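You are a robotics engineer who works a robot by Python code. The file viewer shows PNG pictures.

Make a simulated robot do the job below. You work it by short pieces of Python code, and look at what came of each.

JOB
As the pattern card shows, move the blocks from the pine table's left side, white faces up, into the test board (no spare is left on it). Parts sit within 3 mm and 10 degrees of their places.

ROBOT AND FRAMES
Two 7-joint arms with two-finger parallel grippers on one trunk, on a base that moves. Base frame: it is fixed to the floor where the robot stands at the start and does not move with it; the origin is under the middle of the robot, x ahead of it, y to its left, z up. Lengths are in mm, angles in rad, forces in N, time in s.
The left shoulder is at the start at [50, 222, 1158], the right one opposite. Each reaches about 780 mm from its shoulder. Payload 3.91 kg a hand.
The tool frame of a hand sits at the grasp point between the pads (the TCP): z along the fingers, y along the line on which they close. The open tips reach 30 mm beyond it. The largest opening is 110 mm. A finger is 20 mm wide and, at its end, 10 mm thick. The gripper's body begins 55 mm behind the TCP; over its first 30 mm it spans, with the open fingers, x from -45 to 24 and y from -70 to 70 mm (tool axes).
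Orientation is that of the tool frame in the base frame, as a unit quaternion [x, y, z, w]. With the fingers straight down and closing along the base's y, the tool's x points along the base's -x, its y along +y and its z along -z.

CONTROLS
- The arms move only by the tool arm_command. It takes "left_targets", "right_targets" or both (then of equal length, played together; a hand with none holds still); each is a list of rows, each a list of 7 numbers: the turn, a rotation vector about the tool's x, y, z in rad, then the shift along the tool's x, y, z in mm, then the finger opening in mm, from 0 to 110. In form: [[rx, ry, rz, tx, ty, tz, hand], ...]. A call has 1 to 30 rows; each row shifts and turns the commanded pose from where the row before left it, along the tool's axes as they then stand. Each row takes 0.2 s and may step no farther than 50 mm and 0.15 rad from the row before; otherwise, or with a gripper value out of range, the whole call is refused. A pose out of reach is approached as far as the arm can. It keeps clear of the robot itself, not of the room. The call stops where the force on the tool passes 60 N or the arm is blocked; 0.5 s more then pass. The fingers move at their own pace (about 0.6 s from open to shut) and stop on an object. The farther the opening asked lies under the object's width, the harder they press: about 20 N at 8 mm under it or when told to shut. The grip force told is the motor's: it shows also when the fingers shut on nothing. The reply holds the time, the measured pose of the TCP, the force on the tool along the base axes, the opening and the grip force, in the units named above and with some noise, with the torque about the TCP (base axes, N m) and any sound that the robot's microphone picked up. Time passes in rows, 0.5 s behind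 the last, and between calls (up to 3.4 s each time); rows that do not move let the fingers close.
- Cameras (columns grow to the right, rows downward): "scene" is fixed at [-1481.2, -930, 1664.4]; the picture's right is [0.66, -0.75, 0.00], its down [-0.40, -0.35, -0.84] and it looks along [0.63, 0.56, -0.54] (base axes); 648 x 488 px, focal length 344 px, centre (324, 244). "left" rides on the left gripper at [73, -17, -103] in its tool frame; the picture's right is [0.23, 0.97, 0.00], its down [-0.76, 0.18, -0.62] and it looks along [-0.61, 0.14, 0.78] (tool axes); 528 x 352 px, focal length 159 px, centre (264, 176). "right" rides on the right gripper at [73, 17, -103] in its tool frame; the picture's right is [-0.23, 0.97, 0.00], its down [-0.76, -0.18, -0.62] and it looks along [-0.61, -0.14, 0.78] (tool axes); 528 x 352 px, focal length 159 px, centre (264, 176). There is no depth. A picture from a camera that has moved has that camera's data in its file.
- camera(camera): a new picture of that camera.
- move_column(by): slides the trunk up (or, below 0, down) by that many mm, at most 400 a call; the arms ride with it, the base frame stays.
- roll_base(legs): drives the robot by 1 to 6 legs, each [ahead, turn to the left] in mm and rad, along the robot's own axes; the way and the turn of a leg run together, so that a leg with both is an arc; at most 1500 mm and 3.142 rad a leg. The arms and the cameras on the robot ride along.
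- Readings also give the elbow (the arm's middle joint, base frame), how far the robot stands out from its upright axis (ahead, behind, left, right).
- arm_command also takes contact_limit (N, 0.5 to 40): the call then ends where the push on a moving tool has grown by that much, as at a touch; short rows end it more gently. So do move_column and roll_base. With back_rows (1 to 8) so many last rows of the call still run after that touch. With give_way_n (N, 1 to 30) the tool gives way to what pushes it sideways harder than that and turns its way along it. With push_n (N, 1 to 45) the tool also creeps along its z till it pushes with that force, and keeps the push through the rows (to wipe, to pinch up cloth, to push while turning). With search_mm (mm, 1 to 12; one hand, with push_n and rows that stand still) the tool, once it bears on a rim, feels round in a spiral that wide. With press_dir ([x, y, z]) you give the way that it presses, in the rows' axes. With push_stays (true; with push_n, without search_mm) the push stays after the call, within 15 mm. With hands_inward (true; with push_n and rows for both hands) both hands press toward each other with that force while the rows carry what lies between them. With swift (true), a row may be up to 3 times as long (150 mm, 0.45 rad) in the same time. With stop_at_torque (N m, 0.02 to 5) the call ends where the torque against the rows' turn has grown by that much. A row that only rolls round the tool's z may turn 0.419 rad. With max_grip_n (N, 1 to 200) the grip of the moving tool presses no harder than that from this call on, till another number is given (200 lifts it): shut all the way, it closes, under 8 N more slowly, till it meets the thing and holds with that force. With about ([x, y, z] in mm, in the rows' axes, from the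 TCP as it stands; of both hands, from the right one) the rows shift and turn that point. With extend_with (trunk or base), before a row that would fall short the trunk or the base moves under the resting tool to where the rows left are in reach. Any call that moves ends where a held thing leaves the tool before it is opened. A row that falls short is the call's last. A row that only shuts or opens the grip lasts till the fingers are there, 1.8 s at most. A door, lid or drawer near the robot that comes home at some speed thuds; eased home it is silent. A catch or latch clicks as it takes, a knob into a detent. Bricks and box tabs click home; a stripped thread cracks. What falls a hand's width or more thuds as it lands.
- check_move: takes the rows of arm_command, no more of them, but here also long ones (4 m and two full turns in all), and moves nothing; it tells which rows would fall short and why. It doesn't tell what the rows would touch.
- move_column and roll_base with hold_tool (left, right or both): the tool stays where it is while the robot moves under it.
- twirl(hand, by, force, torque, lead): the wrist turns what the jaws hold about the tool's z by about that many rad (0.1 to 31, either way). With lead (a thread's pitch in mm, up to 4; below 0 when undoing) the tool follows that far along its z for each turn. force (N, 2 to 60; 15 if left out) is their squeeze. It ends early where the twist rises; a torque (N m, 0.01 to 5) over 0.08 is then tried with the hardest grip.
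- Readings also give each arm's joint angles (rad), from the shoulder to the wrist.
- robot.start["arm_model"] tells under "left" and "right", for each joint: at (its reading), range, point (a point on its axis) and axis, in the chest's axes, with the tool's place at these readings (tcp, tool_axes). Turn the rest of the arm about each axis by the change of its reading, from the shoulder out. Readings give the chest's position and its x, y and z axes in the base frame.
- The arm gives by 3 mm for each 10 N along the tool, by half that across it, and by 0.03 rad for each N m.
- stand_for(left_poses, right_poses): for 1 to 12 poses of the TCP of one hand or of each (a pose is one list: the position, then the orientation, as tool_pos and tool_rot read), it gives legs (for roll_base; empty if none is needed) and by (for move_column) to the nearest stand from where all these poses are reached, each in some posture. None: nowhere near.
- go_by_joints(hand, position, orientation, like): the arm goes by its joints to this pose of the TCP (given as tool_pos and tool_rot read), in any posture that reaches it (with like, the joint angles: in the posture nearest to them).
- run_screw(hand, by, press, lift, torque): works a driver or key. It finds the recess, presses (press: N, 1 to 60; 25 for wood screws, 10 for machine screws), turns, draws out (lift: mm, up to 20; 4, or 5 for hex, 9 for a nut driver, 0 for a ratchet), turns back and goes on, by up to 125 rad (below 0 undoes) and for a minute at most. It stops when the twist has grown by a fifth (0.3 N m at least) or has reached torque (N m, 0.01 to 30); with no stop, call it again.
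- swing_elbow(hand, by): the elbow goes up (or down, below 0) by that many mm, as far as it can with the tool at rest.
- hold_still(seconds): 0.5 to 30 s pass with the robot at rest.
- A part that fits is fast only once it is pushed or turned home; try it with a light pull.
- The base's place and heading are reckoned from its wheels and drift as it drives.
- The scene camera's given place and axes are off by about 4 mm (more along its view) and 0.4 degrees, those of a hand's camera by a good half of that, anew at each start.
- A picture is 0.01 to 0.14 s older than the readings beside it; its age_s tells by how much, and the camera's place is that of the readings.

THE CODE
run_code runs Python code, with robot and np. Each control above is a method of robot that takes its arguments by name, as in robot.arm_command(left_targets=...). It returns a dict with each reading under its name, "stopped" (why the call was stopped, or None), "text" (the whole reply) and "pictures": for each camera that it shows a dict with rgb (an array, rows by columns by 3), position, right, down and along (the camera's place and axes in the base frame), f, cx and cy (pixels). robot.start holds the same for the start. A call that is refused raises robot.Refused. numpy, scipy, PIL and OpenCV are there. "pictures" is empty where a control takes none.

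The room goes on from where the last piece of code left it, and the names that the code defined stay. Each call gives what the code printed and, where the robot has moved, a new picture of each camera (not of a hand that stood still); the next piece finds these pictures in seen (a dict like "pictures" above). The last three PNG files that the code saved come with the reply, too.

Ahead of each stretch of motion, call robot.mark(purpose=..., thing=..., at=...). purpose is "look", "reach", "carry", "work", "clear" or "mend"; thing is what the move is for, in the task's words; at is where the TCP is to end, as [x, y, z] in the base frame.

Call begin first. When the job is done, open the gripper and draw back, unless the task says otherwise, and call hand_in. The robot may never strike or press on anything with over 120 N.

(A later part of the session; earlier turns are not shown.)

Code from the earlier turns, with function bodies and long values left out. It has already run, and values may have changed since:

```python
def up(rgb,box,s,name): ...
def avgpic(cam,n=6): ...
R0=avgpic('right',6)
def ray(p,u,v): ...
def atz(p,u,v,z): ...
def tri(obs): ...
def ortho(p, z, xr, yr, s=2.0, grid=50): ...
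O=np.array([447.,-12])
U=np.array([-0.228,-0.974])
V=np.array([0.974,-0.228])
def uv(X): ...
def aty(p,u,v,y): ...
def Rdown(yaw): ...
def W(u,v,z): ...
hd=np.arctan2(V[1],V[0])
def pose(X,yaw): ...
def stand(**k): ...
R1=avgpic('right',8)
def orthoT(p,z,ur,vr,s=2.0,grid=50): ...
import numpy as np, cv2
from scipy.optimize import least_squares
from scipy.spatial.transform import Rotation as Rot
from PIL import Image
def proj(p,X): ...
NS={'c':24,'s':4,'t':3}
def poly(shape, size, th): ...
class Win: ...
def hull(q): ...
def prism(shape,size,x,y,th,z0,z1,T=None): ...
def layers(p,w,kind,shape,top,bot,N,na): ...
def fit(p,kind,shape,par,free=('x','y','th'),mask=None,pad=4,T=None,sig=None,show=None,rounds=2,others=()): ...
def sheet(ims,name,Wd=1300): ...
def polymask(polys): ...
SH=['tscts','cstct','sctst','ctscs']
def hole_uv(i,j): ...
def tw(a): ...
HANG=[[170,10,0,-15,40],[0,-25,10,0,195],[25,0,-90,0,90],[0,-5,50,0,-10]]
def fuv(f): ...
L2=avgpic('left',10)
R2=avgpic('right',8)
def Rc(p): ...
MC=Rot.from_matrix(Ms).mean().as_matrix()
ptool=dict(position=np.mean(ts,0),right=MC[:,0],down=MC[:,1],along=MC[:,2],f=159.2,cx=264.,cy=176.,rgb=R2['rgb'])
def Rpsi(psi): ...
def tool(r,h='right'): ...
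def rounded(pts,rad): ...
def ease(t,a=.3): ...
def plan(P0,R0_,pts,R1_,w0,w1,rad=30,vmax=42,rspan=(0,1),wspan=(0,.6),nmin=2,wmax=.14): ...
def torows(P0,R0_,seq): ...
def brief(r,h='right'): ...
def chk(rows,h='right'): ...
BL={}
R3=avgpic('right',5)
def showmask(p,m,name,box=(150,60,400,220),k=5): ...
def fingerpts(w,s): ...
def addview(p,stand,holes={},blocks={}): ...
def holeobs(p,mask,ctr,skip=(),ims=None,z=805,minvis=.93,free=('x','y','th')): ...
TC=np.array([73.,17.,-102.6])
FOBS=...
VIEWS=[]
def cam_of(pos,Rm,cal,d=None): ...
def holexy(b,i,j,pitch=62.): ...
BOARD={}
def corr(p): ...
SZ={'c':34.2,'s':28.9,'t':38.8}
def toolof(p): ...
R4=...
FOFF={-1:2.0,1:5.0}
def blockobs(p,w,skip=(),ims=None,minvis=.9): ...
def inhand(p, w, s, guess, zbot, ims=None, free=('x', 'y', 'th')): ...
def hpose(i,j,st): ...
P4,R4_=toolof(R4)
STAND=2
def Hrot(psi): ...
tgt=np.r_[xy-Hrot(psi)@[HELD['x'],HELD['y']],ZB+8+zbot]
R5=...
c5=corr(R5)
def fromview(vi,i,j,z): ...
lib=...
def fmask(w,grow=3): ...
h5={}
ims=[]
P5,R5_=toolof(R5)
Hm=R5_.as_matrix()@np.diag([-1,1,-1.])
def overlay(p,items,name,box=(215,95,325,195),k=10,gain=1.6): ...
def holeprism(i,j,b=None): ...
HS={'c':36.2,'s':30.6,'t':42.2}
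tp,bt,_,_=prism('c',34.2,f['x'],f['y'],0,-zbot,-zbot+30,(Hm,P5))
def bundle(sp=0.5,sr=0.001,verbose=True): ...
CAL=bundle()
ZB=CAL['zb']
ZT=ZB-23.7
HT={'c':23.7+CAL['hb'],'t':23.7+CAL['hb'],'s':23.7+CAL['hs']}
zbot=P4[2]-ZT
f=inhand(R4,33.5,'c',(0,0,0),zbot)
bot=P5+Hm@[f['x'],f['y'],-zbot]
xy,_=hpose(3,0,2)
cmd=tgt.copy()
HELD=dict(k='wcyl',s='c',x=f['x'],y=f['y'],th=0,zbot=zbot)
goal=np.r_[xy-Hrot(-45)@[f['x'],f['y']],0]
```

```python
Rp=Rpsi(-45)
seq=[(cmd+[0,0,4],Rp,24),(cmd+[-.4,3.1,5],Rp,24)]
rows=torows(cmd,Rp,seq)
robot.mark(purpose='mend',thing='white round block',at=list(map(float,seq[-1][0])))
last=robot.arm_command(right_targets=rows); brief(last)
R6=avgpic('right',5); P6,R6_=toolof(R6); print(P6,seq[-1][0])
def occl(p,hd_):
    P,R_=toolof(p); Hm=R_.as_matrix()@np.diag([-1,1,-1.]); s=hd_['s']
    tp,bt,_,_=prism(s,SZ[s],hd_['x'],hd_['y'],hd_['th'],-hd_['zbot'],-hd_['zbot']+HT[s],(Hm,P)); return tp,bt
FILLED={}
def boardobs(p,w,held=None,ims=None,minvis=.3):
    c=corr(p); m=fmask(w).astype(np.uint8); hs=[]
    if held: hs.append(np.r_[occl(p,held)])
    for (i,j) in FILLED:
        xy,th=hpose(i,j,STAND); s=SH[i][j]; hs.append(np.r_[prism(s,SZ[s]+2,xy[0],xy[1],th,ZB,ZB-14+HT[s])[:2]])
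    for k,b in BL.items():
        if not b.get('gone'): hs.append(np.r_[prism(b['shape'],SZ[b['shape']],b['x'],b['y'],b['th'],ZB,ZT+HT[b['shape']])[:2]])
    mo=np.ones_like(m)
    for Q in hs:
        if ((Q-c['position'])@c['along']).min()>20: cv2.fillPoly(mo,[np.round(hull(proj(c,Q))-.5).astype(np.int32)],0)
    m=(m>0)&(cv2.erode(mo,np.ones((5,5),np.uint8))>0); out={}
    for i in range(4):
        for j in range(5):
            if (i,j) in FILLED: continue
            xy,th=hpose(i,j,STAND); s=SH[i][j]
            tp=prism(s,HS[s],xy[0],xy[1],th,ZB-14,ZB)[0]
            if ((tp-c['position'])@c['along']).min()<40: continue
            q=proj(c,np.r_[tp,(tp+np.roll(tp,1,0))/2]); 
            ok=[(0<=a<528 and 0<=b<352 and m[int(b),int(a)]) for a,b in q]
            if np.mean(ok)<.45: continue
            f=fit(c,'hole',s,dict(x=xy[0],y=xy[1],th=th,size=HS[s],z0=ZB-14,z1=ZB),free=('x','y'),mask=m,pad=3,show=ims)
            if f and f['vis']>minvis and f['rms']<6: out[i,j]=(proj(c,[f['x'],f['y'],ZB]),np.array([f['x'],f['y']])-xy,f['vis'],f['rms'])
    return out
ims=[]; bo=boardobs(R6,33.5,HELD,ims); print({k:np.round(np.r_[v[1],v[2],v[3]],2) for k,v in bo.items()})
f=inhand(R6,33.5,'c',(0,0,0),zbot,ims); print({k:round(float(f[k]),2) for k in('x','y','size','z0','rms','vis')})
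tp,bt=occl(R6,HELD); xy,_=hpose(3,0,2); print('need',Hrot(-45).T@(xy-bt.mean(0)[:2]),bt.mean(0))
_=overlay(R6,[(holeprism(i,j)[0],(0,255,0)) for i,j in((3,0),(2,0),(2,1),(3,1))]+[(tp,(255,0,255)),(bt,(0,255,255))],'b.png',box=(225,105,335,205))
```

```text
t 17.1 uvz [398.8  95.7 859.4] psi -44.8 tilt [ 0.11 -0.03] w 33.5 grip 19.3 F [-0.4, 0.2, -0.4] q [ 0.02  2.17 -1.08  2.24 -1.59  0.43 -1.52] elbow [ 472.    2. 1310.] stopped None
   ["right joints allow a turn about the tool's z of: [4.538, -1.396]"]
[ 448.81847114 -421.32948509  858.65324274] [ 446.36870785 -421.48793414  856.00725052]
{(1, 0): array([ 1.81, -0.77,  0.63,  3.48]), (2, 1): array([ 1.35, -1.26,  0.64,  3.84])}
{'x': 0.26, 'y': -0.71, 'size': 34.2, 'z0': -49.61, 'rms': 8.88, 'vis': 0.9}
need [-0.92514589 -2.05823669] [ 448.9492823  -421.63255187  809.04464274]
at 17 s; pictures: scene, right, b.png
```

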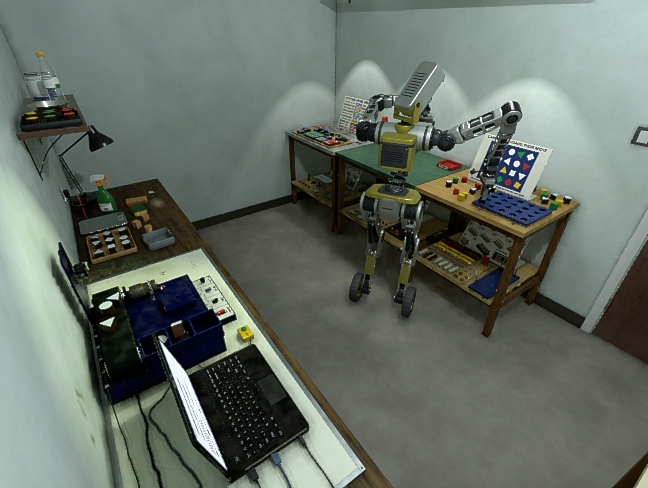

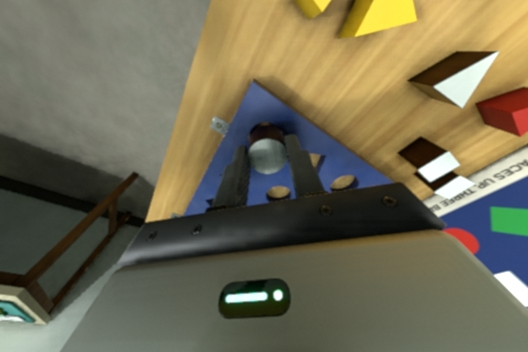

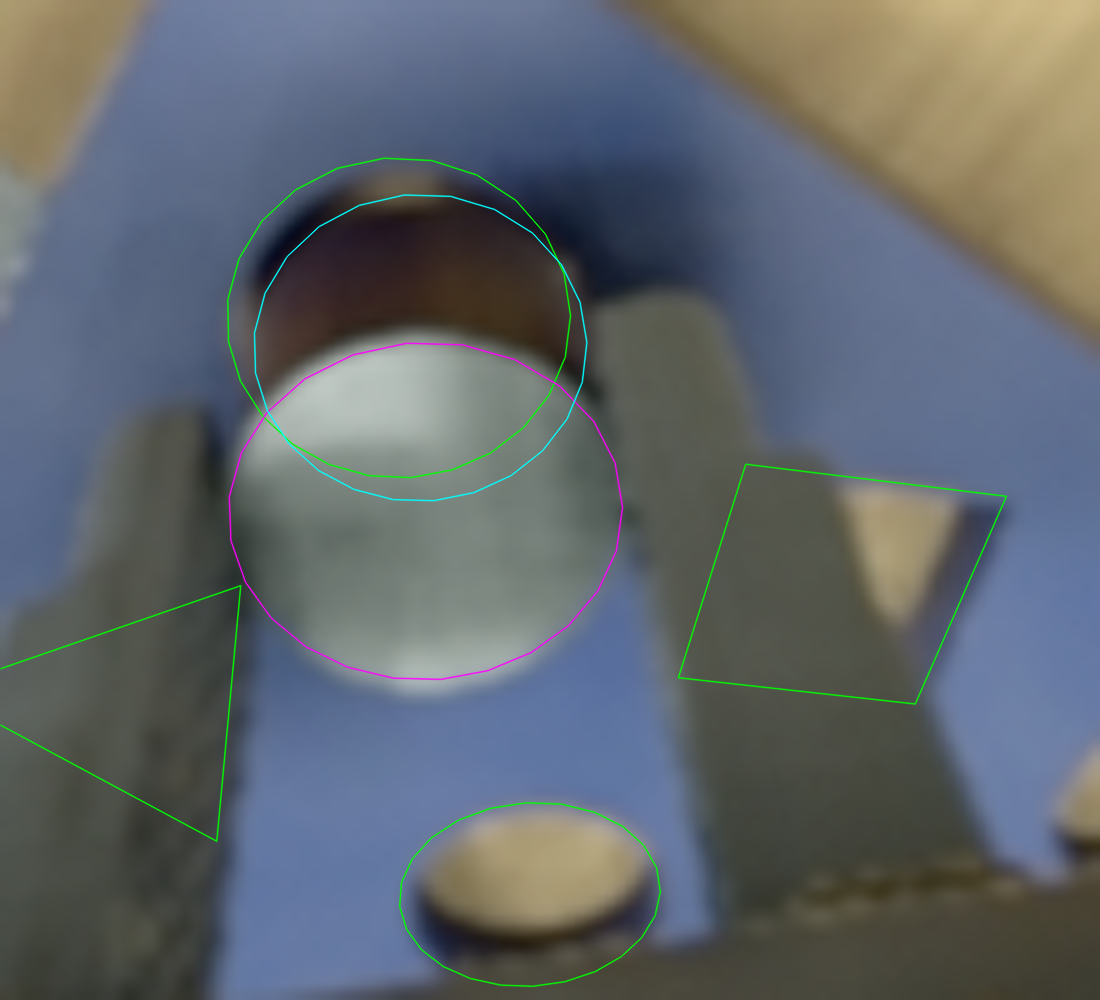

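```python
lib3=r'''
from scipy.special import ndtr
from scipy.ndimage import map_coordinates
TS=np.arange(-3,3.01,.5); T0=np.arange(-2.2,2.21,.05)
def linimg(p):
    if 'lin' not in p: p['lin']=(np.clip(p['rgb'],0,255)/255)**2.2
    return p['lin']
def findedges(p,q,n,mask,sig=.9,iters=2):
    L=linimg(p); tg=np.c_[-n[:,1],n[:,0]]; off=np.zeros(len(q))
    Bs=ndtr((TS[None]-T0[:,None])/sig); Bc=Bs-Bs.mean(1,keepdims=True); nb=(Bc**2).sum(1)
    for it in range(iters):
        pts=q[:,None]+n[:,None]*(off[:,None]+TS[None])[...,None]
        prof=0
        for e in (-.6,.6):
            pp=pts+tg[:,None]*e-.5
            prof=prof+np.stack([map_coordinates(L[...,c],[pp[...,1],pp[...,0]],order=1,mode='nearest') for c in range(3)],-1)/2
        mean=prof.mean(1,keepdims=True); wt=255/(2.2*np.maximum(mean,.02)**(1.2/2.2)); pc=(prof-mean)*wt
        co=np.einsum('kt,ntc->nkc',Bc,pc)/nb[None,:,None]; ex=(co**2).sum(2)*nb[None]; k=ex.argmax(1); ar=np.arange(len(q))
        off=off+T0[k]; con=np.linalg.norm(co[ar,k],axis=1); res=np.sqrt(np.maximum((pc**2).sum((1,2))-ex[ar,k],0)/len(TS))
    ii=np.floor(pts).astype(int); ins=(ii[...,0]>=0)&(ii[...,0]<528)&(ii[...,1]>=0)&(ii[...,1]<352)
    ok=(ins&mask[np.clip(ii[...,1],0,351),np.clip(ii[...,0],0,527)]).all(1)&(con>14)&(res<.075*con+1.2)&(np.abs(T0[k])<1)
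    return off,ok,con,res
def outline(shape,ap,th,step):
    # samples: normal angle, tangential offset, distance to the nearest corner
    if shape=='c':
        m=max(8,int(2*np.pi*ap/step)); return np.arange(m)*2*np.pi/m,np.zeros(m),np.full(m,99.)
    k=NS[shape]; h=ap*np.tan(np.pi/k); m=max(2,int(2*h/step)); s=(np.arange(m)+.5)/m*2*h-h
    return np.repeat(th+np.arange(k)*2*np.pi/k,m),np.tile(s,k),np.tile((h-np.abs(s))*(.58 if k==3 else 1),k)
APO={'c':lambda d:d/2,'s':lambda d:d/2,'t':lambda d:d/(2*np.sqrt(3))}
def bsamples():
    rows=[]
    for i in range(4):
        for j in range(5):
            s=SH[i][j]; a,t,dc=outline(s,GEO['ap']['cst'.index(s)],np.radians(HANG[i][j]),2.5)
            rows.append(np.c_[np.full(len(a),j-2.),np.full(len(a),1.5-i),a,t,np.full(len(a),'cst'.index(s)),dc,np.full(len(a),i*5+j)])
    for k in range(4):
        h=GEO['ap'][3+(k+1)%4]; t=np.arange(-h+4,h-3,5.)
        rows.append(np.c_[0*t,0*t,0*t+k*np.pi/2,t,0*t+3+k,h-np.abs(t),0*t+20])
    return np.concatenate(rows)
def bpoints(S,b,zb,pitch,ap,dang=None):
    a=S[:,2]+(0 if dang is None else np.r_[dang,0][S[:,6].astype(int)]); r=np.asarray(ap)[S[:,4].astype(int)]
    x=S[:,0]*pitch+r*np.cos(a)-S[:,3]*np.sin(a); y=S[:,1]*pitch+r*np.sin(a)+S[:,3]*np.cos(a); c,s=np.cos(b[2]),np.sin(b[2])
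    return np.c_[b[0]+c*x-s*y,b[1]+s*x+c*y,np.full(len(x),zb)],np.c_[np.cos(a+b[2]),np.sin(a+b[2]),0*a]
def imgnormal(c,X,N,up=np.array([0,0,1.])):
    q=proj(c,X); t=proj(c,X+np.cross(up,N)*.1)-q; sc=np.linalg.norm(t,axis=1)/.1; t/=np.linalg.norm(t,axis=1)[:,None]; n=np.c_[t[:,1],-t[:,0]]
    d=((proj(c,X+N*.1)-q)*n).sum(1); n*=np.sign(d)[:,None]
    return q,n,sc,np.abs(d)/.1
def boardedges(p,c,b,mask,skip=()):
    S=bsamples(); S=S[~np.isin(S[:,6],[i*5+j for i,j in skip])]
    X,N=bpoints(S,b,CAL['zb'],CAL['pitch'],GEO['ap'],GEO['dang']); k=(X-c['position'])@c['along']>35; S,X,N=S[k],X[k],N[k]
    q,n,sc,sn=imgnormal(c,X,N); wall=((proj(c,X-[0,0,14])-q)*n).sum(1)*np.where(S[:,6]==20,1,-1)
    k=(q[:,0]>3)&(q[:,0]<525)&(q[:,1]>3)&(q[:,1]<300)&(S[:,5]*np.minimum(sc,sn)>2.6)&((wall<-.3)|(wall>3.8))
    k&=(S[:,6]==20)|(wall>0)|(2*GEO['ap'][np.minimum(S[:,4].astype(int),2)]*sn+wall>7)
    S,q,n,wall=S[k],q[k],n[k],wall[k]
    if not len(S): return S,q,n
    off,ok,con,res=findedges(p,q,n,mask)
    return S[ok],(q+n*off[:,None])[ok],n[ok]
def scenemask(p,c,w,held=None,skip=(),heldcam=None):
    m=fmask(w); hs=[]
    for (i,j) in FILLED:
        if (i,j) in skip: continue
        xy,th=hpose(i,j,STAND); s=SH[i][j]; hs.append(np.r_[prism(s,SZ[s]+2,xy[0],xy[1],th,ZB,ZB-14+HT[s])[:2]])
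    for k,b in BL.items():
        if not b.get('gone') and k not in skip: hs.append(np.r_[prism(b['shape'],SZ[b['shape']],b['x'],b['y'],b['th'],ZT,ZT+HT[b['shape']])[:2]])
    mo=np.ones((352,528),np.uint8)
    for Q in hs:
        if ((Q-c['position'])@c['along']).min()>20: cv2.fillPoly(mo,[np.round(hull(proj(c,Q))-.5).astype(np.int32)],0)
    if held:
        s=held['s']; Q=np.r_[prism(s,SZ[s],held['x'],held['y'],held['th'],-held['zbot'],-held['zbot']+HT[s])[:2]]
        cv2.fillPoly(mo,[np.round(hull(proj(camH(),Q))-.5).astype(np.int32)],0)
    return m&(cv2.erode(mo,np.ones((3,3),np.uint8))>0)
FL=np.diag([-1,1,-1.])
def camH(): return cam_of(FL@TC,FL@MC,CAL['cal'])   # the camera in the hand's upright frame
def locate(p,w,held=None,sp=1.0,sr=.0018,mask=None,d0=None,prior=None):
    d=np.zeros(6) if d0 is None else np.array(d0); b=BOARD[STAND]; pr=np.zeros(6) if prior is None else prior
    for it in range(4):
        c=cam_of(p['position'],Rc(p),CAL['cal'],d); m=scenemask(p,c,w,held) if mask is None else mask
        S,q,n=boardedges(p,c,b,m,skip=FILLED)
        if len(S)<8: return d,None
        X,_=bpoints(S,b,CAL['zb'],CAL['pitch'],GEO['ap'],GEO['dang'])
        f=lambda d:np.r_[((proj(cam_of(p['position'],Rc(p),CAL['cal'],d),X)-q)*n).sum(1)/.4,(d-pr)[:3]/sr,(d-pr)[3:]/sp]
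        s=least_squares(f,d,loss='soft_l1',x_scale=[.002]*3+[1]*3); d=s.x
    e=f(d)[:-6]*.4
    return d,dict(S=S,q=q,n=n,e=e,cov=np.linalg.inv(s.jac.T@s.jac))
def topedges(p,c,shape,x,y,th,z1,mask,free=('x','y','th','ap'),ap=None,prior={'ap':.25,'x':5,'y':5,'th':.1},mean={}):
    v=dict(x=x,y=y,th=th,ap=ap or APO[shape](SZ[shape]),z=z1); v0=dict(v); v0.update(mean); free=[f for f in free if not(f=='th' and shape=='c')]
    for it in range(4):
        a,t,dc=outline(shape,v['ap'],0,1.5)
        def pts(v,a,t):
            A=a+v['th']; return np.c_[v['x']+v['ap']*np.cos(A)-t*np.sin(A),v['y']+v['ap']*np.sin(A)+t*np.cos(A),0*A+v['z']],np.c_[np.cos(A),np.sin(A),0*A]
        X,N=pts(v,a,t); q,n,sc,sn=imgnormal(c,X,N); wall=((proj(c,X-[0,0,HT[shape]])-q)*n).sum(1)
        k=(dc*np.minimum(sc,sn)>2.2)&((wall<.3)|(wall>3.3)); a,t,q,n=a[k],t[k],q[k],n[k]
        if len(a)<4: return None
        off,ok,con,res=findedges(p,q,n,mask); a,t,q,n=a[ok],t[ok],(q+n*off[:,None])[ok],n[ok]
        if len(a)<5: return None
        def f(u):
            vv=dict(v); vv.update(zip(free,u)); return np.r_[((proj(c,pts(vv,a,t)[0])-q)*n).sum(1)/.3,[(vv[k]-v0[k])/prior.get(k,5) for k in free]]
        s=least_squares(f,[v[k] for k in free],loss='soft_l1',x_scale=[.05 if k=='th' else 1 for k in free]); v.update(zip(free,s.x))
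    v.update(q=q,n=len(q),rms=float(np.sqrt(np.mean(f(s.x)[:len(q)]**2))*.3),sd=dict(zip(free,np.round(np.sqrt(np.diag(np.linalg.inv(s.jac.T@s.jac))),3))))
    return v
'''
exec(lib3)
GEO=dict(ap=np.array([18.05,15.3,12.15,160,130,160,130.]),dang=np.zeros(20))
# board outline from the high view
c2=corr(R2); b=BOARD[2]
for nm,(u,v) in {'FL corner':atz(corr(R5),170+428/5,60+80/5,ZB)[:2]}.items():
    d=np.array([u,v])-b[:2]; print(nm,np.round([d@[np.cos(b[2]),np.sin(b[2])],d@[-np.sin(b[2]),np.cos(b[2])]],1))
```

```text
FL corner [-163.3 -130.5]
at 17 s; pictures: none, as the robot has not moved
```

```python
GEO['ap'][3:]=[162,131,162,131]
PICS=[R0,R1,R2,R3,R4,R5,R6]; addview(R6,2,{}, {})
WS=[110,110,110,54,33.5,33.5,33.5]
def attach(v,p,w,held,mask=None):
    global STAND
    st=STAND; STAND=v['stand']
    d,info=locate(p,w,held,mask=mask); STAND=st
    if info: v['edges']=(info['S'],info['q'],info['n']); v['d']=d
    return d,info
ims=[]
for n,(v,p,w) in enumerate(zip(VIEWS,PICS,WS)):
    d,info=attach(v,p,w,HELD if n>=4 else None)
    print(n,np.round(np.degrees(d[:3]),2),np.round(d[3:],2),None if info is None else (len(info['e']),np.round(np.std(info['e']),2),np.round(np.sqrt(np.diag(info['cov']))[3:],2)))
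    if n in (2,4,6) and info:
        im=cv2.resize(np.clip(p['rgb'][:270],0,255).astype(np.uint8),None,fx=2.4,fy=2.4,interpolation=cv2.INTER_CUBIC)
        for q,e in zip(info['q'],info['e']): cv2.circle(im,(int(q[0]*2.4),int(q[1]*2.4)),1,(0,255,0) if abs(e)<.5 else (255,0,0),-1)
        ims.append(im)
Image.fromarray(np.concatenate(ims[::2])).save('a.png')
def bundle(sp=0.9,sr=0.0018,verbose=True):
    st=sorted({v['stand'] for v in VIEWS}); bk=sorted({(v['stand'],k) for v in VIEWS for k in v['blocks']})
    x0=np.r_[CAL['cal'],CAL['zb'],CAL['hb'],CAL['pitch'],9.5,1.0,CAL['hs'],GEO['ap'],GEO['dang'],np.concatenate([BOARD[s] for s in st]),np.concatenate([v.get('d',np.zeros(6)) for v in VIEWS]),np.concatenate([CAL['blocks'].get((s,k),[BL[k]['x'],BL[k]['y']]) for s,k in bk])]
    o1=39;o2=o1+3*len(st);o3=o2+6*len(VIEWS)
    def res(x,parts=False):
        cal=x[:6];zb,hb,pitch,fa,fg,hs=x[6:12]; ap=x[12:19]; da=x[19:39]
        out=[cal[:3]/0.005,cal[3:]/2.5,[(hb-8.3)/1.5,(pitch-62)/.15,(fa-9.5)/1,(fg-1)/1.5],da/[.001 if s=='c' else .02 for s in ''.join(SH)]];pr=[]
        for n,v in enumerate(VIEWS):
            d=x[o2+6*n:o2+6*n+6]; c=cam_of(v['pos'],v['R'],cal,d); out+=[d[:3]/sr,d[3:]/sp]
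            b=x[o1+3*st.index(v['stand']):][:3]; e1=e2=np.zeros(1)
            if v['blocks']:
                X=[np.r_[x[o3+2*bk.index((v['stand'],k)):][:2],zb+(hs if BL[k]['shape']=='s' else hb)] for k in v['blocks']]
                e1=(proj(c,X)-np.array(list(v['blocks'].values()))).ravel(); out.append(e1/.2)
            if 'edges' in v:
                S,q,nn=v['edges']; e2=((proj(c,bpoints(S,b,zb,pitch,ap,da)[0])-q)*nn).sum(1); out.append(e2/.5)
            pr.append((round(np.sqrt(np.mean(e1**2)),2),round(np.sqrt(np.mean(e2**2)),2)))
        c=cam_of(TC,MC,cal); e=np.array([proj(c,[a*fa,s*(w/2+fg),30])-[u,v] for w,s,a,u,v in FOBS]); out.append(e.ravel()/.8)
        if parts: return np.array(pr)
        return np.concatenate(out)
    s=least_squares(res,x0,loss='soft_l1',f_scale=1.5,x_scale='jac',max_nfev=25); x=s.x; sd=np.sqrt(np.diag(np.linalg.pinv(s.jac.T@s.jac)))
    for n,s_ in enumerate(st): BOARD[s_]=x[o1+3*n:o1+3*n+3].copy()
    for n,v in enumerate(VIEWS): v['d']=x[o2+6*n:o2+6*n+6].copy()
    GEO['ap']=x[12:19].copy(); GEO['dang']=x[19:39].copy()
    if verbose:
        print('cal rot deg',np.round(np.degrees(x[:3]),2),'+-',np.round(np.degrees(sd[:3]),2),'cam in tool',np.round(TC+MC@x[3:6],2),'+-',np.round(sd[3:6],2))
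        print('zb,hb,pitch,fa,fg,hs',np.round(x[6:12],2),np.round(sd[6:12],2)); print('ap',np.round(GEO['ap'],2)); print('dang',np.round(np.degrees(GEO['dang']),1).reshape(4,5).tolist()); print('rms',res(x,True)[-8:].tolist())
        for n in range(max(0,len(VIEWS)-7),len(VIEWS)): d=x[o2+6*n:o2+6*n+6]; print(' view',n,np.round(np.degrees(d[:3]),2),np.round(d[3:],2))
        print({s_:np.round([(b[:2]-O)@U,(b[:2]-O)@V,np.degrees(b[2]-tw(0))],2) for s_,b in BOARD.items()})
    return dict(cal=x[:6],zb=x[6],hb=x[7],hs=x[11],pitch=x[8],blocks={k:x[o3+2*n:o3+2*n+2] for n,k in enumerate(bk)})
CAL=bundle()
for p in (R4,R5,R6):
    for fr in (('x','y','ap'),('x','y','z')):
        t=topedges(p,camH(),'c',0,0,0,-zbot+HT['c'],fmask(33.5),free=fr); print({k:np.round(t[k],2) for k in ('x','y','ap','z','n','rms')},t['sd'])
```

```text
0 [ 0.01  0.04 -0.02] [-0.51 -0.08  0.17] (67, np.float64(0.2), array([0.77, 0.67, 0.8 ]))
1 [-0.03 -0.01  0.05] [-0.21 -0.32 -0.8 ] (271, np.float64(0.21), array([0.48, 0.58, 0.54]))
2 [ 0.    0.03 -0.03] [ 0.6  -0.27 -0.17] (418, np.float64(0.2), array([0.45, 0.27, 0.41]))
3 [-0.06 -0.02 -0.09] [0.04 0.64 0.07] (166, np.float64(0.13), array([0.51, 0.52, 0.62]))
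4 [-0.14 -0.01  0.11] [-0.31  0.21  0.4 ] (149, np.float64(0.42), array([0.58, 0.52, 0.55]))
5 [-0.   -0.    0.05] [-0.27 -0.07  0.59] (60, np.float64(0.16), array([0.39, 0.31, 0.45]))
6 [ 0.02  0.03 -0.  ] [-0.99  0.25 -0.91] (49, np.float64(0.12), array([0.45, 0.41, 0.54]))
cal rot deg [-0.17 -0.04  0.04] +- [0.07 0.12 0.13] cam in tool [  73.17   14.2  -101.86] +- [0.4  0.47 1.36]
zb,hb,pitch,fa,fg,hs [803.74   8.71  62.     9.41   1.66  13.84] [1.36 0.31 0.11 0.34 0.49 0.38]
ap [ 17.86  15.28  12.21 162.06 131.69 162.3  130.94]
dang [[0.2, -0.2, -0.0, 0.0, 0.2], [0.0, -0.1, -0.0, -0.0, 0.0], [-0.2, -0.0, 0.3, 0.2, 0.1], [0.0, -0.1, -0.2, -0.0, -0.3]]
rms [[0.0, 0.19], [0.0, 0.21], [0.13, 0.17], [0.05, 0.1], [0.03, 0.41], [0.0, 0.18], [0.0, 0.14]]
 view 0 [ 0.02  0.02 -0.  ] [-0.   -0.   -0.04]
 view 1 [ 0.04 -0.01  0.  ] [ 0.   -0.   -0.42]
 view 2 [ 0.01  0.01 -0.02] [ 0.31 -0.1   0.29]
 view 3 [-0.02  0.01 -0.11] [ 0.04  0.33 -0.11]
 view 4 [-0.07  0.02  0.09] [-0.13 -0.    0.48]
 view 5 [-0.02 -0.02  0.04] [ 0.26 -0.31  0.53]
 view 6 [ 0.02  0.03 -0.02] [-0.49  0.07 -0.8 ]
{0: array([522.54, 186.75,  -0.42]), 1: array([521.66, 188.72,  -0.35]), 2: array([524.3 , 185.02,  -0.73])}
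{'x': np.float64(0.43), 'y': np.float64(0.22), 'ap': np.float64(17.49), 'z': np.float64(-17.3), 'n': np.int64(45), 'rms': np.float64(0.13)} {'x': np.float64(0.058), 'y': np.float64(0.095), 'ap': np.float64(0.05)}
{'x': np.float64(-1.23), 'y': np.float64(0.57), 'ap': np.float64(17.1), 'z': np.float64(-14.6), 'n': np.int64(43), 'rms': np.float64(0.13)} {'x': np.float64(0.202), 'y': np.float64(0.106), 'z': np.float64(0.338)}
{'x': np.float64(0.6), 'y': np.float64(-0.06), 'ap': np.float64(17.63), 'z': np.float64(-17.3), 'n': np.int64(45), 'rms': np.float64(0.25)} {'x': np.float64(0.063), 'y': np.float64(0.103), 'ap': np.float64(0.055)}
{'x': np.float64(-1.67), 'y': np.float64(0.34), 'ap': np.float64(17.1), 'z': np.float64(-13.63), 'n': np.int64(42), 'rms': np.float64(0.21)} {'x': np.float64(0.213), 'y': np.float64(0.113), 'z': np.float64(0.366)}
{'x': np.float64(0.6), 'y': np.float64(-0.07), 'ap': np.float64(17.64), 'z': np.float64(-17.3), 'n': np.int64(44), 'rms': np.float64(0.19)} {'x': np.float64(0.062), 'y': np.float64(0.105), 'ap': np.float64(0.055)}
{'x': np.float64(-1.68), 'y': np.float64(0.36), 'ap': np.float64(17.1), 'z': np.float64(-13.62), 'n': np.int64(42), 'rms': np.float64(0.22)} {'x': np.float64(0.214), 'y': np.float64(0.113), 'z': np.float64(0.366)}
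at 17 s; pictures: a.png
```

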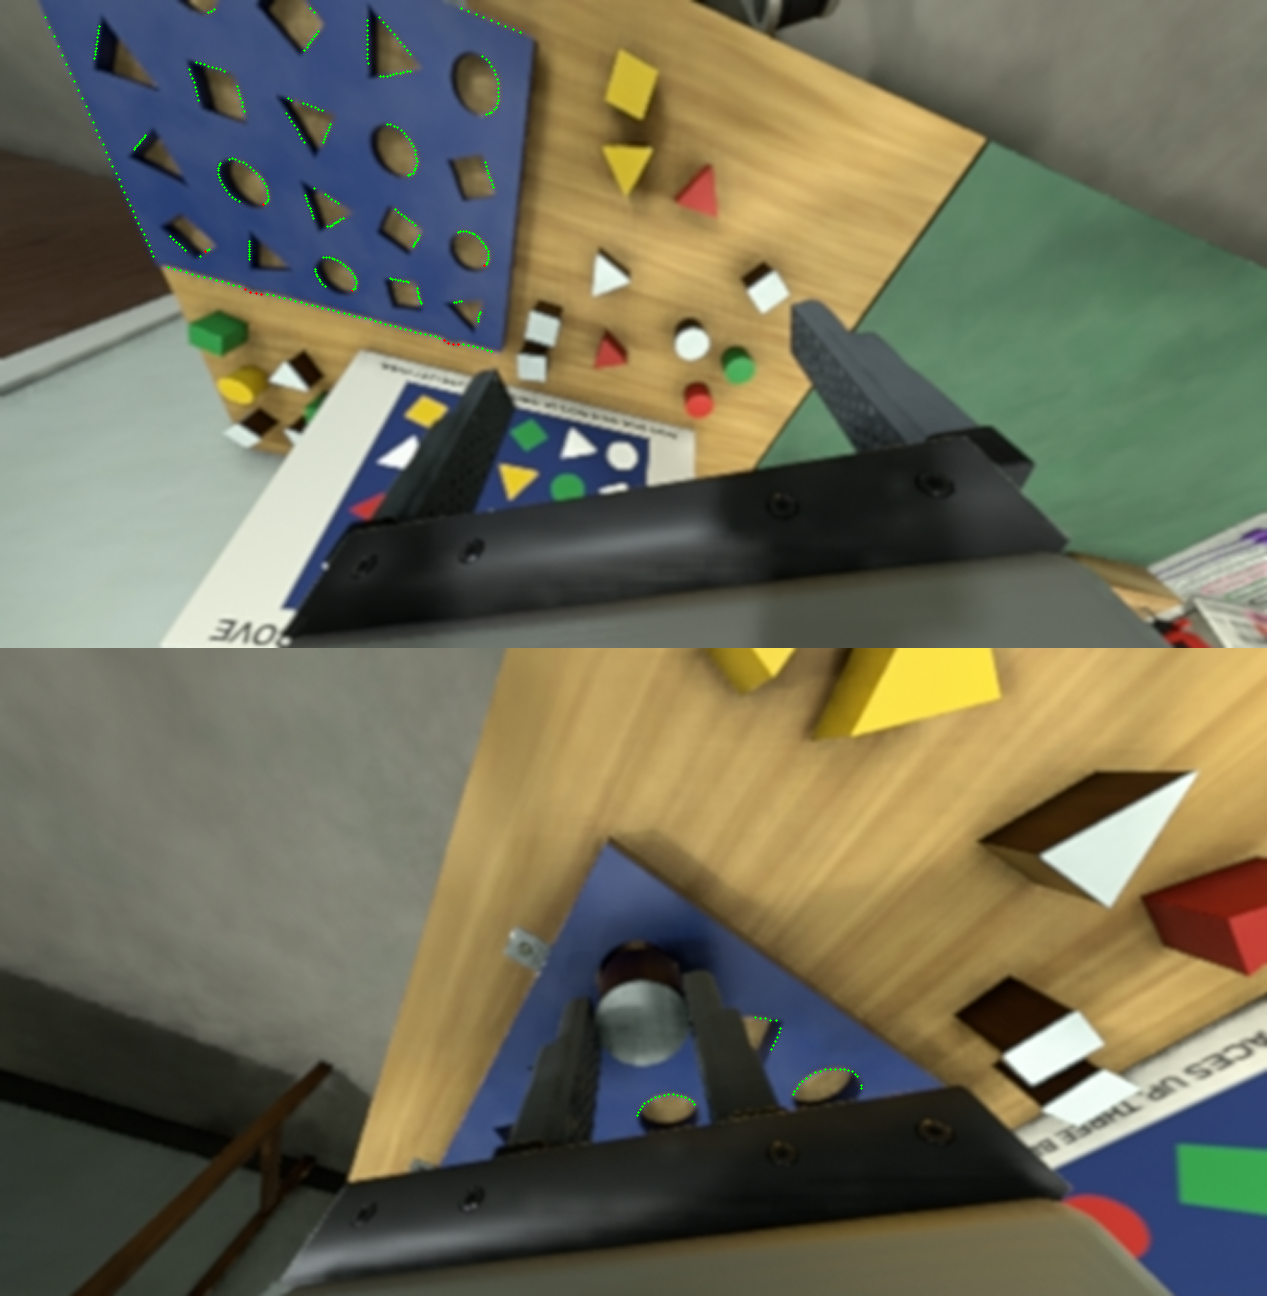

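```python
ZB=CAL['zb']; ZT=ZB-23.7; HT={'c':23.7+CAL['hb'],'t':23.7+CAL['hb'],'s':23.7+CAL['hs']}
for (s_,k),v in CAL['blocks'].items(): BL[k]['x'],BL[k]['y']=v
def truetool(p,d):
    P,R_=toolof(p); Q=Rot.from_rotvec(d[:3]); pos=p['position']+d[3:]; Rn=Q*R_
    return pos-Rn.apply(TC),Rn
def yawof(R_): x=R_.apply([-1,0,0]); return (np.degrees(np.arctan2(x[1],x[0])-hd)+180)%360-180
zbot=truetool(R4,VIEWS[4]['d'])[0][2]-ZT; print(zbot)
t=topedges(R6,camH(),'c',0,0,0,-zbot+HT['c'],fmask(33.5)); HELD.update(x=t['x'],y=t['y'],zbot=zbot); print(HELD)
P,R_=truetool(R6,VIEWS[6]['d']); xy,_=hpose(3,0,2); psi=yawof(R_)
goal=np.r_[xy-Hrot(psi)@[HELD['x'],HELD['y']],ZB-14+zbot]
print(P,goal,'need',Hrot(psi).T@(goal-P)[:2],goal[2]-P[2])
Rp=Rpsi(psi)
seq=[(np.r_[goal[:2],P[2]-2],Rp,24)]+[(np.r_[goal[:2],z],Rp,24) for z in np.linspace(P[2]-2,goal[2]-1.5,5)[1:]]
rows=torows(P,R_,seq); print(np.round(rows,3))
robot.mark(purpose='carry',thing='white round block',at=list(map(float,goal)))
last=robot.arm_command(right_targets=rows,contact_limit=4); brief(last)
R7=avgpic('right',4); d,info=locate(R7,33.5,HELD); P7,_=truetool(R7,d); print(P7,P7-goal,None if info is None else len(info['e']))
```

```text
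49.56151088434251
{'k': 'wcyl', 's': 'c', 'x': np.float64(0.5150588675148718), 'y': np.float64(-0.04617037929182609), 'th': 0, 'zbot': np.float64(49.56151088434251)}
[ 448.25301581 -421.23305356  857.82075001] [ 446.91343535 -421.3138958   839.29820004] need [-0.64324166 -1.17781639] -18.52254997331181
[[-0.002  0.003 -0.     0.648 -1.174  2.001 24.   ]
 [ 0.     0.     0.     0.     0.     4.506 24.   ]
 [ 0.     0.     0.     0.     0.     4.506 24.   ]
 [ 0.     0.     0.     0.     0.     4.506 24.   ]
 [ 0.     0.     0.     0.     0.     4.506 24.   ]]
t 19.0 uvz [399.8  93.6 839.8] psi -44.8 tilt [ 0.11 -0.03] w 33.5 grip 18.5 F [0.7, 0.3, 0.0] q [-0.    2.1  -1.08  2.22 -1.7   0.42 -1.43] elbow [ 477.    9. 1294.] stopped stopped in row 5 (right hand): the force on the tool changed by as much as was asked; the commanded pose now lies on the row's line, as far along as the tool got
   ["right joints allow a turn about the tool's z of: [4.538, -2.793]", "stopped in row 5 (right hand): the force on the tool changed by as much as was asked; the commanded pose now lies on the row's line, as far along as the tool got"]
[ 446.27338658 -421.22368694  839.17980627] [-0.64004877  0.09020886 -0.11839377] 12
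at 19 s; pictures: scene, right
```

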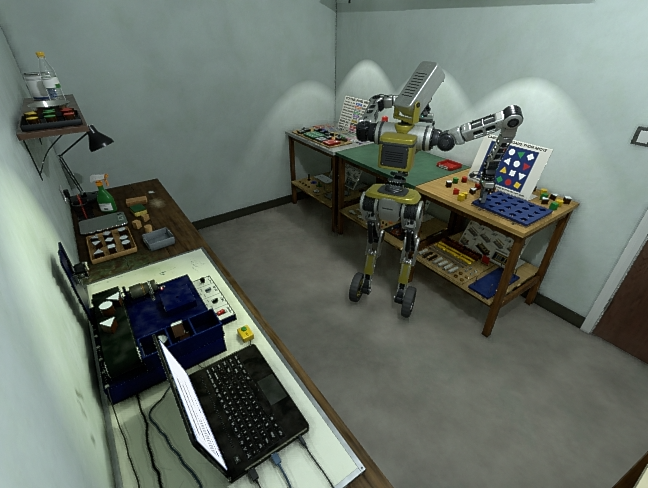

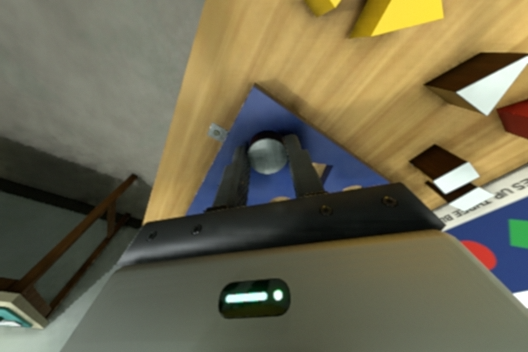

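```python
def atu(p,a,b,u):
    d=ray(p,a,b); t=(u-(p['position'][:2]-O)@U)/(d[:2]@U); return p['position']+d*t
c2=corr(R2)
BLc=atz(c2,290,180,ZT); BRc=atz(c2,149.5,147,ZT); print(uv(BLc),uv(BRc),uv(atu(c2,67.5,268,uv(BRc)[0])))
print('table back right',uv(atz(corr(R2),100,186,ZT)))
print('L2 card',uv(atz(L2,260-553/4.5,250-555/4.5,ZT)),uv(atz(L2,260-607/4.5,250-440/4.5,ZT)),'table back',uv(atz(L2,260-612/4.5,250-335/4.5,ZT)),uv(atz(L2,260-742/4.5,250-392/4.5,ZT)))
lib4=r'''
def thinedges(p,q,n,wall,outer,mask,sig=.9):
    # n points from the blue top towards the wall; the dark wall is 'wall' px wide
    L=linimg(p); off=np.zeros(len(q)); ok=np.zeros(len(q),bool); T=np.arange(-2,2.01,.1)
    for i in range(len(q)):
        w=max(wall[i],0); w2=w*24/14 if outer[i] else w; ts=np.arange(-3.5,w2+3.5,.5); pts=q[i]+n[i]*ts[:,None]; ii=np.floor(pts).astype(int)
        if ii.min()<0 or ii[:,0].max()>527 or ii[:,1].max()>351 or not mask[ii[:,1],ii[:,0]].all(): continue
        tg=np.array([-n[i,1],n[i,0]])
        pr=sum(np.stack([map_coordinates(L[...,c],(pts+tg*e-.5).T[::-1],order=1,mode='nearest') for c in range(3)],-1) for e in(-.6,.6))/2
        wt=255/(2.2*np.maximum(pr.mean(0),.02)**(1.2/2.2)); pr=pr*wt
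        f0=ndtr((ts[None]-T[:,None])/sig); f1=ndtr((ts[None]-T[:,None]-w)/sig); f2=ndtr((ts[None]-T[:,None]-w2)/sig)
        A=np.stack([1-f0+.12*(f0-f1),f2+.4*(f1-f2)],-1); C=np.linalg.solve(A.transpose(0,2,1)@A,A.transpose(0,2,1)@pr); e=((A@C-pr)**2).sum((1,2)); k=e.argmin()
        con=np.linalg.norm(C[k,0]-C[k,1]); off[i]=T[k]; ok[i]=con>14 and np.sqrt(e[k]/len(ts))<.075*con+1.2 and abs(T[k])<1.8
    return off,ok
def boardedges(p,c,b,mask,skip=()):
    S=bsamples(); S=S[~np.isin(S[:,6],[i*5+j for i,j in skip])]
    X,N=bpoints(S,b,CAL['zb'],CAL['pitch'],GEO['ap'],GEO['dang']); k=(X-c['position'])@c['along']>35; S,X,N=S[k],X[k],N[k]
    q,n,sc,sn=imgnormal(c,X,N); sg=np.where(S[:,6]==20,1,-1); wall=((proj(c,X-[0,0,14])-q)*n).sum(1)*sg
    k=(q[:,0]>3)&(q[:,0]<525)&(q[:,1]>3)&(q[:,1]<300)&(S[:,5]*np.minimum(sc,sn)>2.6)
    k&=(S[:,6]==20)|(wall>0)|(2*GEO['ap'][np.minimum(S[:,4].astype(int),2)]*sn+wall>7)
    S,q,n,wall,sg=S[k],q[k],n[k],wall[k],sg[k]
    if not len(S): return S,q,n
    off,ok,con,res=findedges(p,q,n,mask); th=(wall>-.1)&(wall<3.8)
    if th.any():
        o2,k2=thinedges(p,q[th],n[th]*sg[th,None],wall[th],S[th,6]==20,mask); off[th]=o2*sg[th]; ok[th]=k2
    return S[ok],(q+n*off[:,None])[ok],n[ok]
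'''
exec(lib4)
for n,p in ((5,R5),(6,R6),(7,R7)):
    d,info=locate(p,33.5,HELD); print(n,np.round(np.degrees(d[:3]),2),np.round(d[3:],2),len(info['e']),np.round(np.std(info['e']),2),np.round(truetool(p,d)[0],2))
    S=info['S']; print({int(k):(int((S[:,4]==k).sum()),round(float(info['e'][S[:,4]==k].mean()),2)) for k in np.unique(S[:,4])})
```

```text
[100. 380. 780.] [531. 380. 780.] [ 531.  471. 1066.]
table back right [717. 591. 780.]
L2 card [108. 389. 780.] [110. 500. 780.] table back [ 87. 604. 780.] [170. 610. 780.]
5 [ 0.    0.02 -0.01] [0.09 0.05 1.22] 96 0.24 [ 447.53 -425.35  853.94]
{0: (50, -0.1), 1: (15, 0.0), 5: (3, 0.67), 6: (28, 0.04)}
6 [ 0.01  0.02 -0.09] [-0.37  0.32 -0.79] 81 0.16 [ 448.3  -421.04  857.84]
{0: (41, -0.04), 1: (11, -0.07), 5: (1, 0.4), 6: (28, 0.01)}
7 [ 0.02 -0.02 -0.09] [ 0.78  1.03 -0.19] 28 0.16 [ 446.48 -420.97  838.98]
{1: (12, -0.09), 5: (3, 0.19), 6: (13, -0.01)}
at 19 s; pictures: none, as the robot has not moved
```

```python
lib5=r'''
NAMES={'w':'white','r':'red','g':'green','y':'yellow'}; SHN={'c':'round','s':'square','t':'triangular'}
def nameof(k): return NAMES[k[0]]+' '+SHN[BL[k]['shape']]+' block'
GW={'c':34.,'s':28.6,'t':33.3}; TIP={'c':19.5,'t':19.5,'s':24.5}
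SYM={'c':360,'s':90,'t':120}
ST=dict()
def look(n=4,held=None):
    p=avgpic('right',n); p['sig']=.8; p.pop('all'); w=last['right_width']
    Pr,Rr=tool(last); Pp,Rp=toolof(p); prior=np.r_[0,0,0,(Pr-Pp-RB)*.5]
    d,info=locate(p,w,held,sp=.8,prior=prior,d0=prior)
    P,R_=truetool(p,d); ST.update(p=p,d=d,info=info,P=P,R=R_,w=w,c=cam_of(p['position'],Rc(p),CAL['cal'],d))
    LOG.append((Pr,Pp,P,None if info is None else len(info['e'])))
    return p
def run(seq,purpose,thing,at,check=True,**kw):
    global last
    rows=torows(ST['P'],ST['R'],seq)
    if len(rows)>30: raise Exception('too many rows')
    if check and not chk(rows): raise Exception('out of reach')
    robot.mark(purpose=purpose,thing=thing,at=[round(float(a),1) for a in at])
    last=robot.arm_command(right_targets=rows,**kw); last['text']='\n'.join(l for l in last['text'].split('\n') if not l.startswith('right joints allow') and not l.startswith('stopped in')); brief(last)
    return last
def gripof(b,psi0):
    # the hand's yaw nearest psi0 and the TCP's place for this block
    s=b['shape']; xy=np.array([b['x'],b['y']])
    if s=='c': return xy,psi0
    a=np.degrees(b['th']-tw(0)); step=90 if s=='s' else 60; psi=a+np.round((psi0-a)/step)*step
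    if s=='t':
        k=np.round((psi-a)/60); nrm=tw(psi+(0 if k%2==0 else 180)); xy=xy-5.55*np.array([np.cos(nrm),np.sin(nrm)])
    return xy,psi
def clearance(k,xy,psi,w):
    Hm=Hrot(psi); pts=np.array([(x,s*(w/2+y)) for s in(-1,1) for x in(-10,-5,0,5,10) for y in(0,5,10)])@Hm.T+xy; out={}
    for kk,b in BL.items():
        if kk==k or b.get('gone'): continue
        q=(poly(b['shape'],SZ[b['shape']],b['th'])[0]+[b['x'],b['y']]).astype(np.float32)
        d=min(-cv2.pointPolygonTest(q,(float(a),float(c)),True) for a,c in pts)
        if d<15: out[kk]=round(d,1)
    return out
def cardgap(P,R_):
    B=np.array([(x,y,z) for x in(-45,24) for y in(-70,70) for z in(-55,-85)]+[(x,y,z) for x in(-50,50) for y in(-72,72) for z in(-85,-135)]+[(x,y,-103) for x in(60,95) for y in(-10,45)]+[(55*np.cos(a),55*np.sin(a),z) for a in np.arange(8)*np.pi/4 for z in(-135,-240)]+[(x,y,30) for x in(-10,10) for y in(-37,37)],float)
    Q=R_.apply(B)+P; u=(Q[:,:2]-O)@U; v=(Q[:,:2]-O)@V; h=Q[:,2]-ZT
    g=np.maximum.reduce([(CARD[2]+.32*h-v)*.95,CARD[0]-u,u-CARD[1],h-292]); return g.min()
def reach(k,psi0,release=None,w=None):
    b=BL[k]; s=b['shape']; xy,psi=gripof(b,psi0); w=w or GW[s]+17; P,R_=ST['P'],ST['R']
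    tgt=np.r_[xy,ZT+HT[s]+30+24]; zc=ZB-14+HT['s']+30+22; seq=[]; w0=ST['w']
    print('reach',k,'psi',round(psi,1),'near',clearance(k,xy,psi,w))
    if release:
        w0=GW[release]+12; run([(P,R_,w0)],'clear',ST['thing'],P,check=False) if False else None
        seq=[(P,R_,w0)]
    seq+=plan(P,R_,[np.r_[P[:2],max(zc,P[2])+10],np.r_[xy,zc+10],tgt],Rpsi(psi),w0,w,rad=24,vmax=42,rspan=(.2,.95),wspan=(.25,.7))
    g=min(cardgap(a,b_) for a,b_,_ in seq+[(np.r_[xy,ZT+TIP[s]+30],Rpsi(psi),0)]); print('card gap',round(g))
    if g<8: raise Exception('card')
    run(seq,'reach',nameof(k),np.r_[xy,ZT+TIP[s]+30]); ST.update(k=k,psi=psi,wopen=w,thing=nameof(k))
def measure(k):
    p=ST['p']; c=ST['c']; b=BL[k]; s=b['shape']; m=scenemask(p,c,ST['w'],skip=(k,)); cc=dict(p); cc.update(c)
    f=fit(cc,'block',s,dict(x=b['x'],y=b['y'],th=b['th'],size=SZ[s],z0=ZT,z1=ZT+HT[s]),mask=m,pad=3)
    t=topedges(p,c,s,f['x'],f['y'],f['th'],ZT+HT[s],m,prior={'ap':.5,'x':3,'y':3,'th':.1})
    print('measure',k,'area',np.round([f['x']-b['x'],f['y']-b['y'],np.degrees(f['th']-b['th']),f['rms']],2),'edge',None if t is None else np.round([t['x']-b['x'],t['y']-b['y'],np.degrees(t['th']-b['th']),t['ap'],t['n'],t['rms']],2))
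    if t is None or t['n']<12 or np.hypot(t['x']-f['x'],t['y']-f['y'])>1.5: t=f
    b.update(x=t['x'],y=t['y'],th=t['th'])
    tp,bt,_,_=prism(s,SZ[s],b['x'],b['y'],b['th'],ZT,ZT+HT[s]); SHOW.append(ov(p,[(c,tp,(255,0,255)),(c,bt,(0,255,255))]))
def ov(p,items,box=(222,100,316,184),k=4,gain=1.5):
    x0,y0,x1,y1=box; im=cv2.resize(np.clip(255*(np.clip(p['rgb'][y0:y1,x0:x1],0,255)/255)**(1/gain),0,255).astype(np.uint8),None,fx=k,fy=k,interpolation=cv2.INTER_CUBIC)
    for c,Q,col in items: cv2.polylines(im,[np.round(((proj(c,Q)-[x0,y0])*k-.5)*16).astype(np.int32)],True,col,1,cv2.LINE_AA,4)
    return im
def heldfit(h):
    p=ST['p']; s=h['s']; m=fmask(ST['w'])
    t=topedges(p,camH(),s,h['x'],h['y'],h['th'],-h['zbot']+HT[s],m,ap=APO[s](SZ[s])+.3,prior={'ap':.3,'x':3,'y':.35 if s!='t' else .5,'th':.02},mean={'y':h['y0'],'th':h['th0']})
    if t is None: print('held: no edges'); return None
    print('held',np.round([t['x'],t['y'],np.degrees(t['th']-h['th0']),t['ap'],t['n'],t['rms']],2),t['sd'].get('x'),t['sd'].get('y'))
    h.update(x=t['x'],y=t['y'],th=t['th']); return t
def heldlines(h):
    s=h['s']; tp,bt,_,_=prism(s,SZ[s],h['x'],h['y'],h['th'],-h['zbot'],-h['zbot']+HT[s]); return [(camH(),tp,(255,0,255)),(camH(),bt,(0,255,255))]
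def grasp(tip=None):
    global HELD
    k=ST['k']; b=BL[k]; s=b['shape']; look(); measure(k); P,R_=ST['P'],ST['R']
    xy,psi=gripof(b,ST['psi']); tip=tip or TIP[s]; tgt=np.r_[xy,ZT+tip+30]; w=ST['wopen']; print('shift',np.round(xy-P[:2],1),'psi',round(psi,1))
    if np.linalg.norm(xy-P[:2])>9: raise Exception('far off')
    seq=plan(P,R_,[np.r_[xy,ZT+HT[s]+30+6],tgt],Rpsi(psi),w,w,rad=8,vmax=18,rspan=(0,.6))+[(tgt,Rpsi(psi),w),(tgt,Rpsi(psi),GW[s]-10)]
    run(seq,'reach',nameof(k),tgt); b['gone']=True
    rel=Hrot(psi).T@(np.array([b['x'],b['y']])-xy); th=b['th']-hd-np.radians(psi)
    th0=0 if s=='c' else np.round(th/(np.pi/6))*np.pi/6
    HELD=dict(k=k,s=s,x=rel[0],y=rel[1],y0=rel[1],th=th0,th0=th0,zbot=tip+30)
    look(held=HELD); HELD['zbot']=.5*(tip+30)+.5*(ST['P'][2]-ZT); print('zbot',round(HELD['zbot'],1)); heldfit(HELD); SHOW.append(ov(ST['p'],heldlines(HELD)))
    if abs(last['right_width']-GW[s]+.5)>2 or last['right_finger_force']<12: raise Exception('odd grip')
def placeof(i,j,psi0):
    h=HELD; xy,th=hpose(i,j,STAND); th=th+GEO['dang'][i*5+j]*0; s=h['s']
    assert SH[i][j]==s
    if s=='c': psi=psi0
    else: a=np.degrees(th-h['th']-hd); psi=a+np.round((psi0-a)/SYM[s])*SYM[s]
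    return xy-Hrot(psi)@[h['x'],h['y']],psi
def carry(i,j,psi0,hover=11):
    h=HELD; P,R_=ST['P'],ST['R']; xy,psi=placeof(i,j,psi0); w=GW[h['s']]-10
    tgt=np.r_[xy,ZB+hover+h['zbot']]; zc=ZB-14+HT['s']+h['zbot']+20; print('carry to',(i,j),'psi',round(psi,1))
    seq=plan(P,R_,[np.r_[P[:2],zc+4],np.r_[xy,zc+4],tgt],Rpsi(psi),w,w,rad=20,vmax=42,rspan=(.2,.9))
    g=min(cardgap(a,b_) for a,b_,_ in seq+[(tgt-[0,0,25],Rpsi(psi),0)]); print('card gap',round(g))
    if g<8: raise Exception('card')
    run(seq,'carry',nameof(h['k']),tgt-[0,0,hover+14]); ST.update(hole=(i,j),psi=psi)
def aim():
    h=HELD; i,j=ST['hole']; look(5,held=h); x0=h['x']; heldfit(h); P,R_=ST['P'],ST['R']; xy,psi=placeof(i,j,ST['psi']); info=ST['info']
    print('aim: need',np.round(Hrot(psi).T@(xy-P[:2]),2),'dpsi',round(psi-yawof(R_),2),'height',round(P[2]-h['zbot']-ZB,1),'edges',None if info is None else (len(info['e']),round(float(np.std(info['e'])),2),np.round(np.sqrt(np.diag(info['cov']))[3:],2)),'d',np.round(ST['d'][3:],1))
    SHOW.append(ov(ST['p'],heldlines(h)+[(ST['c'],holeprism(a,b)[0],(0,255,0)) for a in range(4) for b in range(5) if (a,b) not in FILLED and abs(a-i)<2 and abs(b-j)<2]))
    if abs(h['x']-x0)>1.5 or np.linalg.norm(xy-P[:2])>6 or abs(psi-yawof(R_))>4: raise Exception('look again')
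    ST.update(goal=np.r_[xy,ZB-14+h['zbot']],gpsi=psi)
def insert():
    h=HELD; P,R_=ST['P'],ST['R']; goal=ST['goal']; Rp=Rpsi(ST['gpsi']); w=GW[h['s']]-10; i,j=ST['hole']
    z1=max(P[2]-4,goal[2]+14+5)
    seq=[(np.r_[goal[:2],z],Rp,w) for z in np.linspace(z1,goal[2]-2,6)]
    run(seq,'carry',nameof(h['k']),goal,contact_limit=4); FILLED[i,j]=h['k']; look(held=h); e=ST['P']-goal; print('end - goal',np.round(e,1))
    SHOW.append(ov(ST['p'],heldlines(h)))
    if e[2]>2.5: FILLED.pop((i,j)); raise Exception('not seated')
'''
exec(lib5)
LOG=[];SHOW=[]; RB=np.array([0.7,0,1.2]); CARD=[100,531,380]
FILLED[3,0]='wcyl'; look(held=HELD); ST['thing']='white round block'
reach('gcyl',-45,release='c')
look(); measure('gcyl'); sheet(SHOW,'a.png')
```

```text
reach gcyl psi -45 near {}
card gap 69
t 22.7 uvz [101.6 260.1 867. ] psi -44.9 tilt [0.03 0.11] w 50.7 grip 0.2 F [0.3, 0.1, -0.3] q [-1.14  2.47  0.55  1.64 -1.19  0.85 -1.2 ] elbow [ 295.  154. 1245.] stopped None
measure gcyl area [0.04 0.13 0.   3.15] edge [-0.12  0.08  0.   17.34 62.    0.37]
at 23 s; pictures: scene, right, a.png
```

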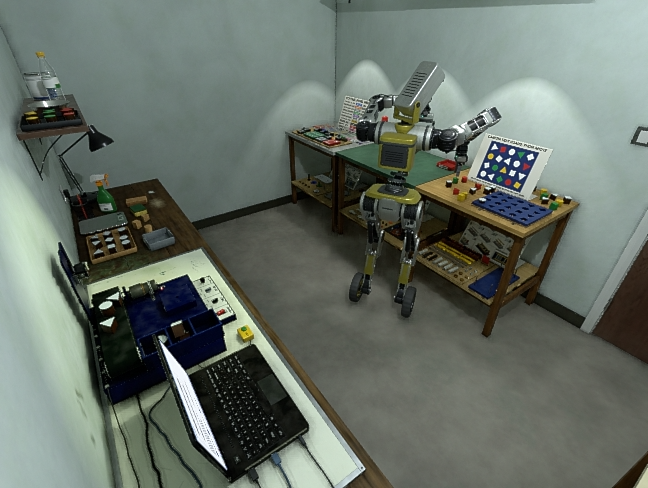

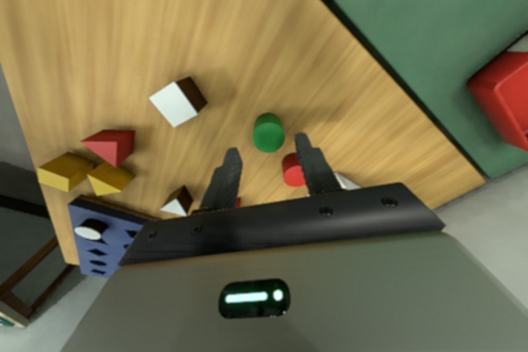

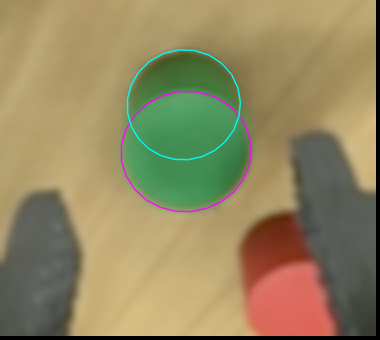

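```python
SHOW=[]
grasp(); carry(2,1,-45); aim(); sheet(SHOW,'a.png')
```

```text
measure gcyl area [0.19 0.06 0.   3.16] edge [ 0.03  0.01  0.   17.34 62.    0.37]
shift [1.8 0.3] psi -45
CHECK: right hand would fall short: row 3 (row 3: joint 1, 2 at its end (1 is at the shoulder); short by 11.0 mm and 0.0 rad; another posture of the arm reaches the last pose; with extend_with the robot looks for a place from which the rows are in reach)
Traceback (most recent call last):
  File "code32", line 3, in <module>
    grasp(); carry(2,1,-45); aim(); sheet(SHOW,'a.png')
    ~~~~~^^
Exception: out of reach
at 23 s; pictures: scene
```

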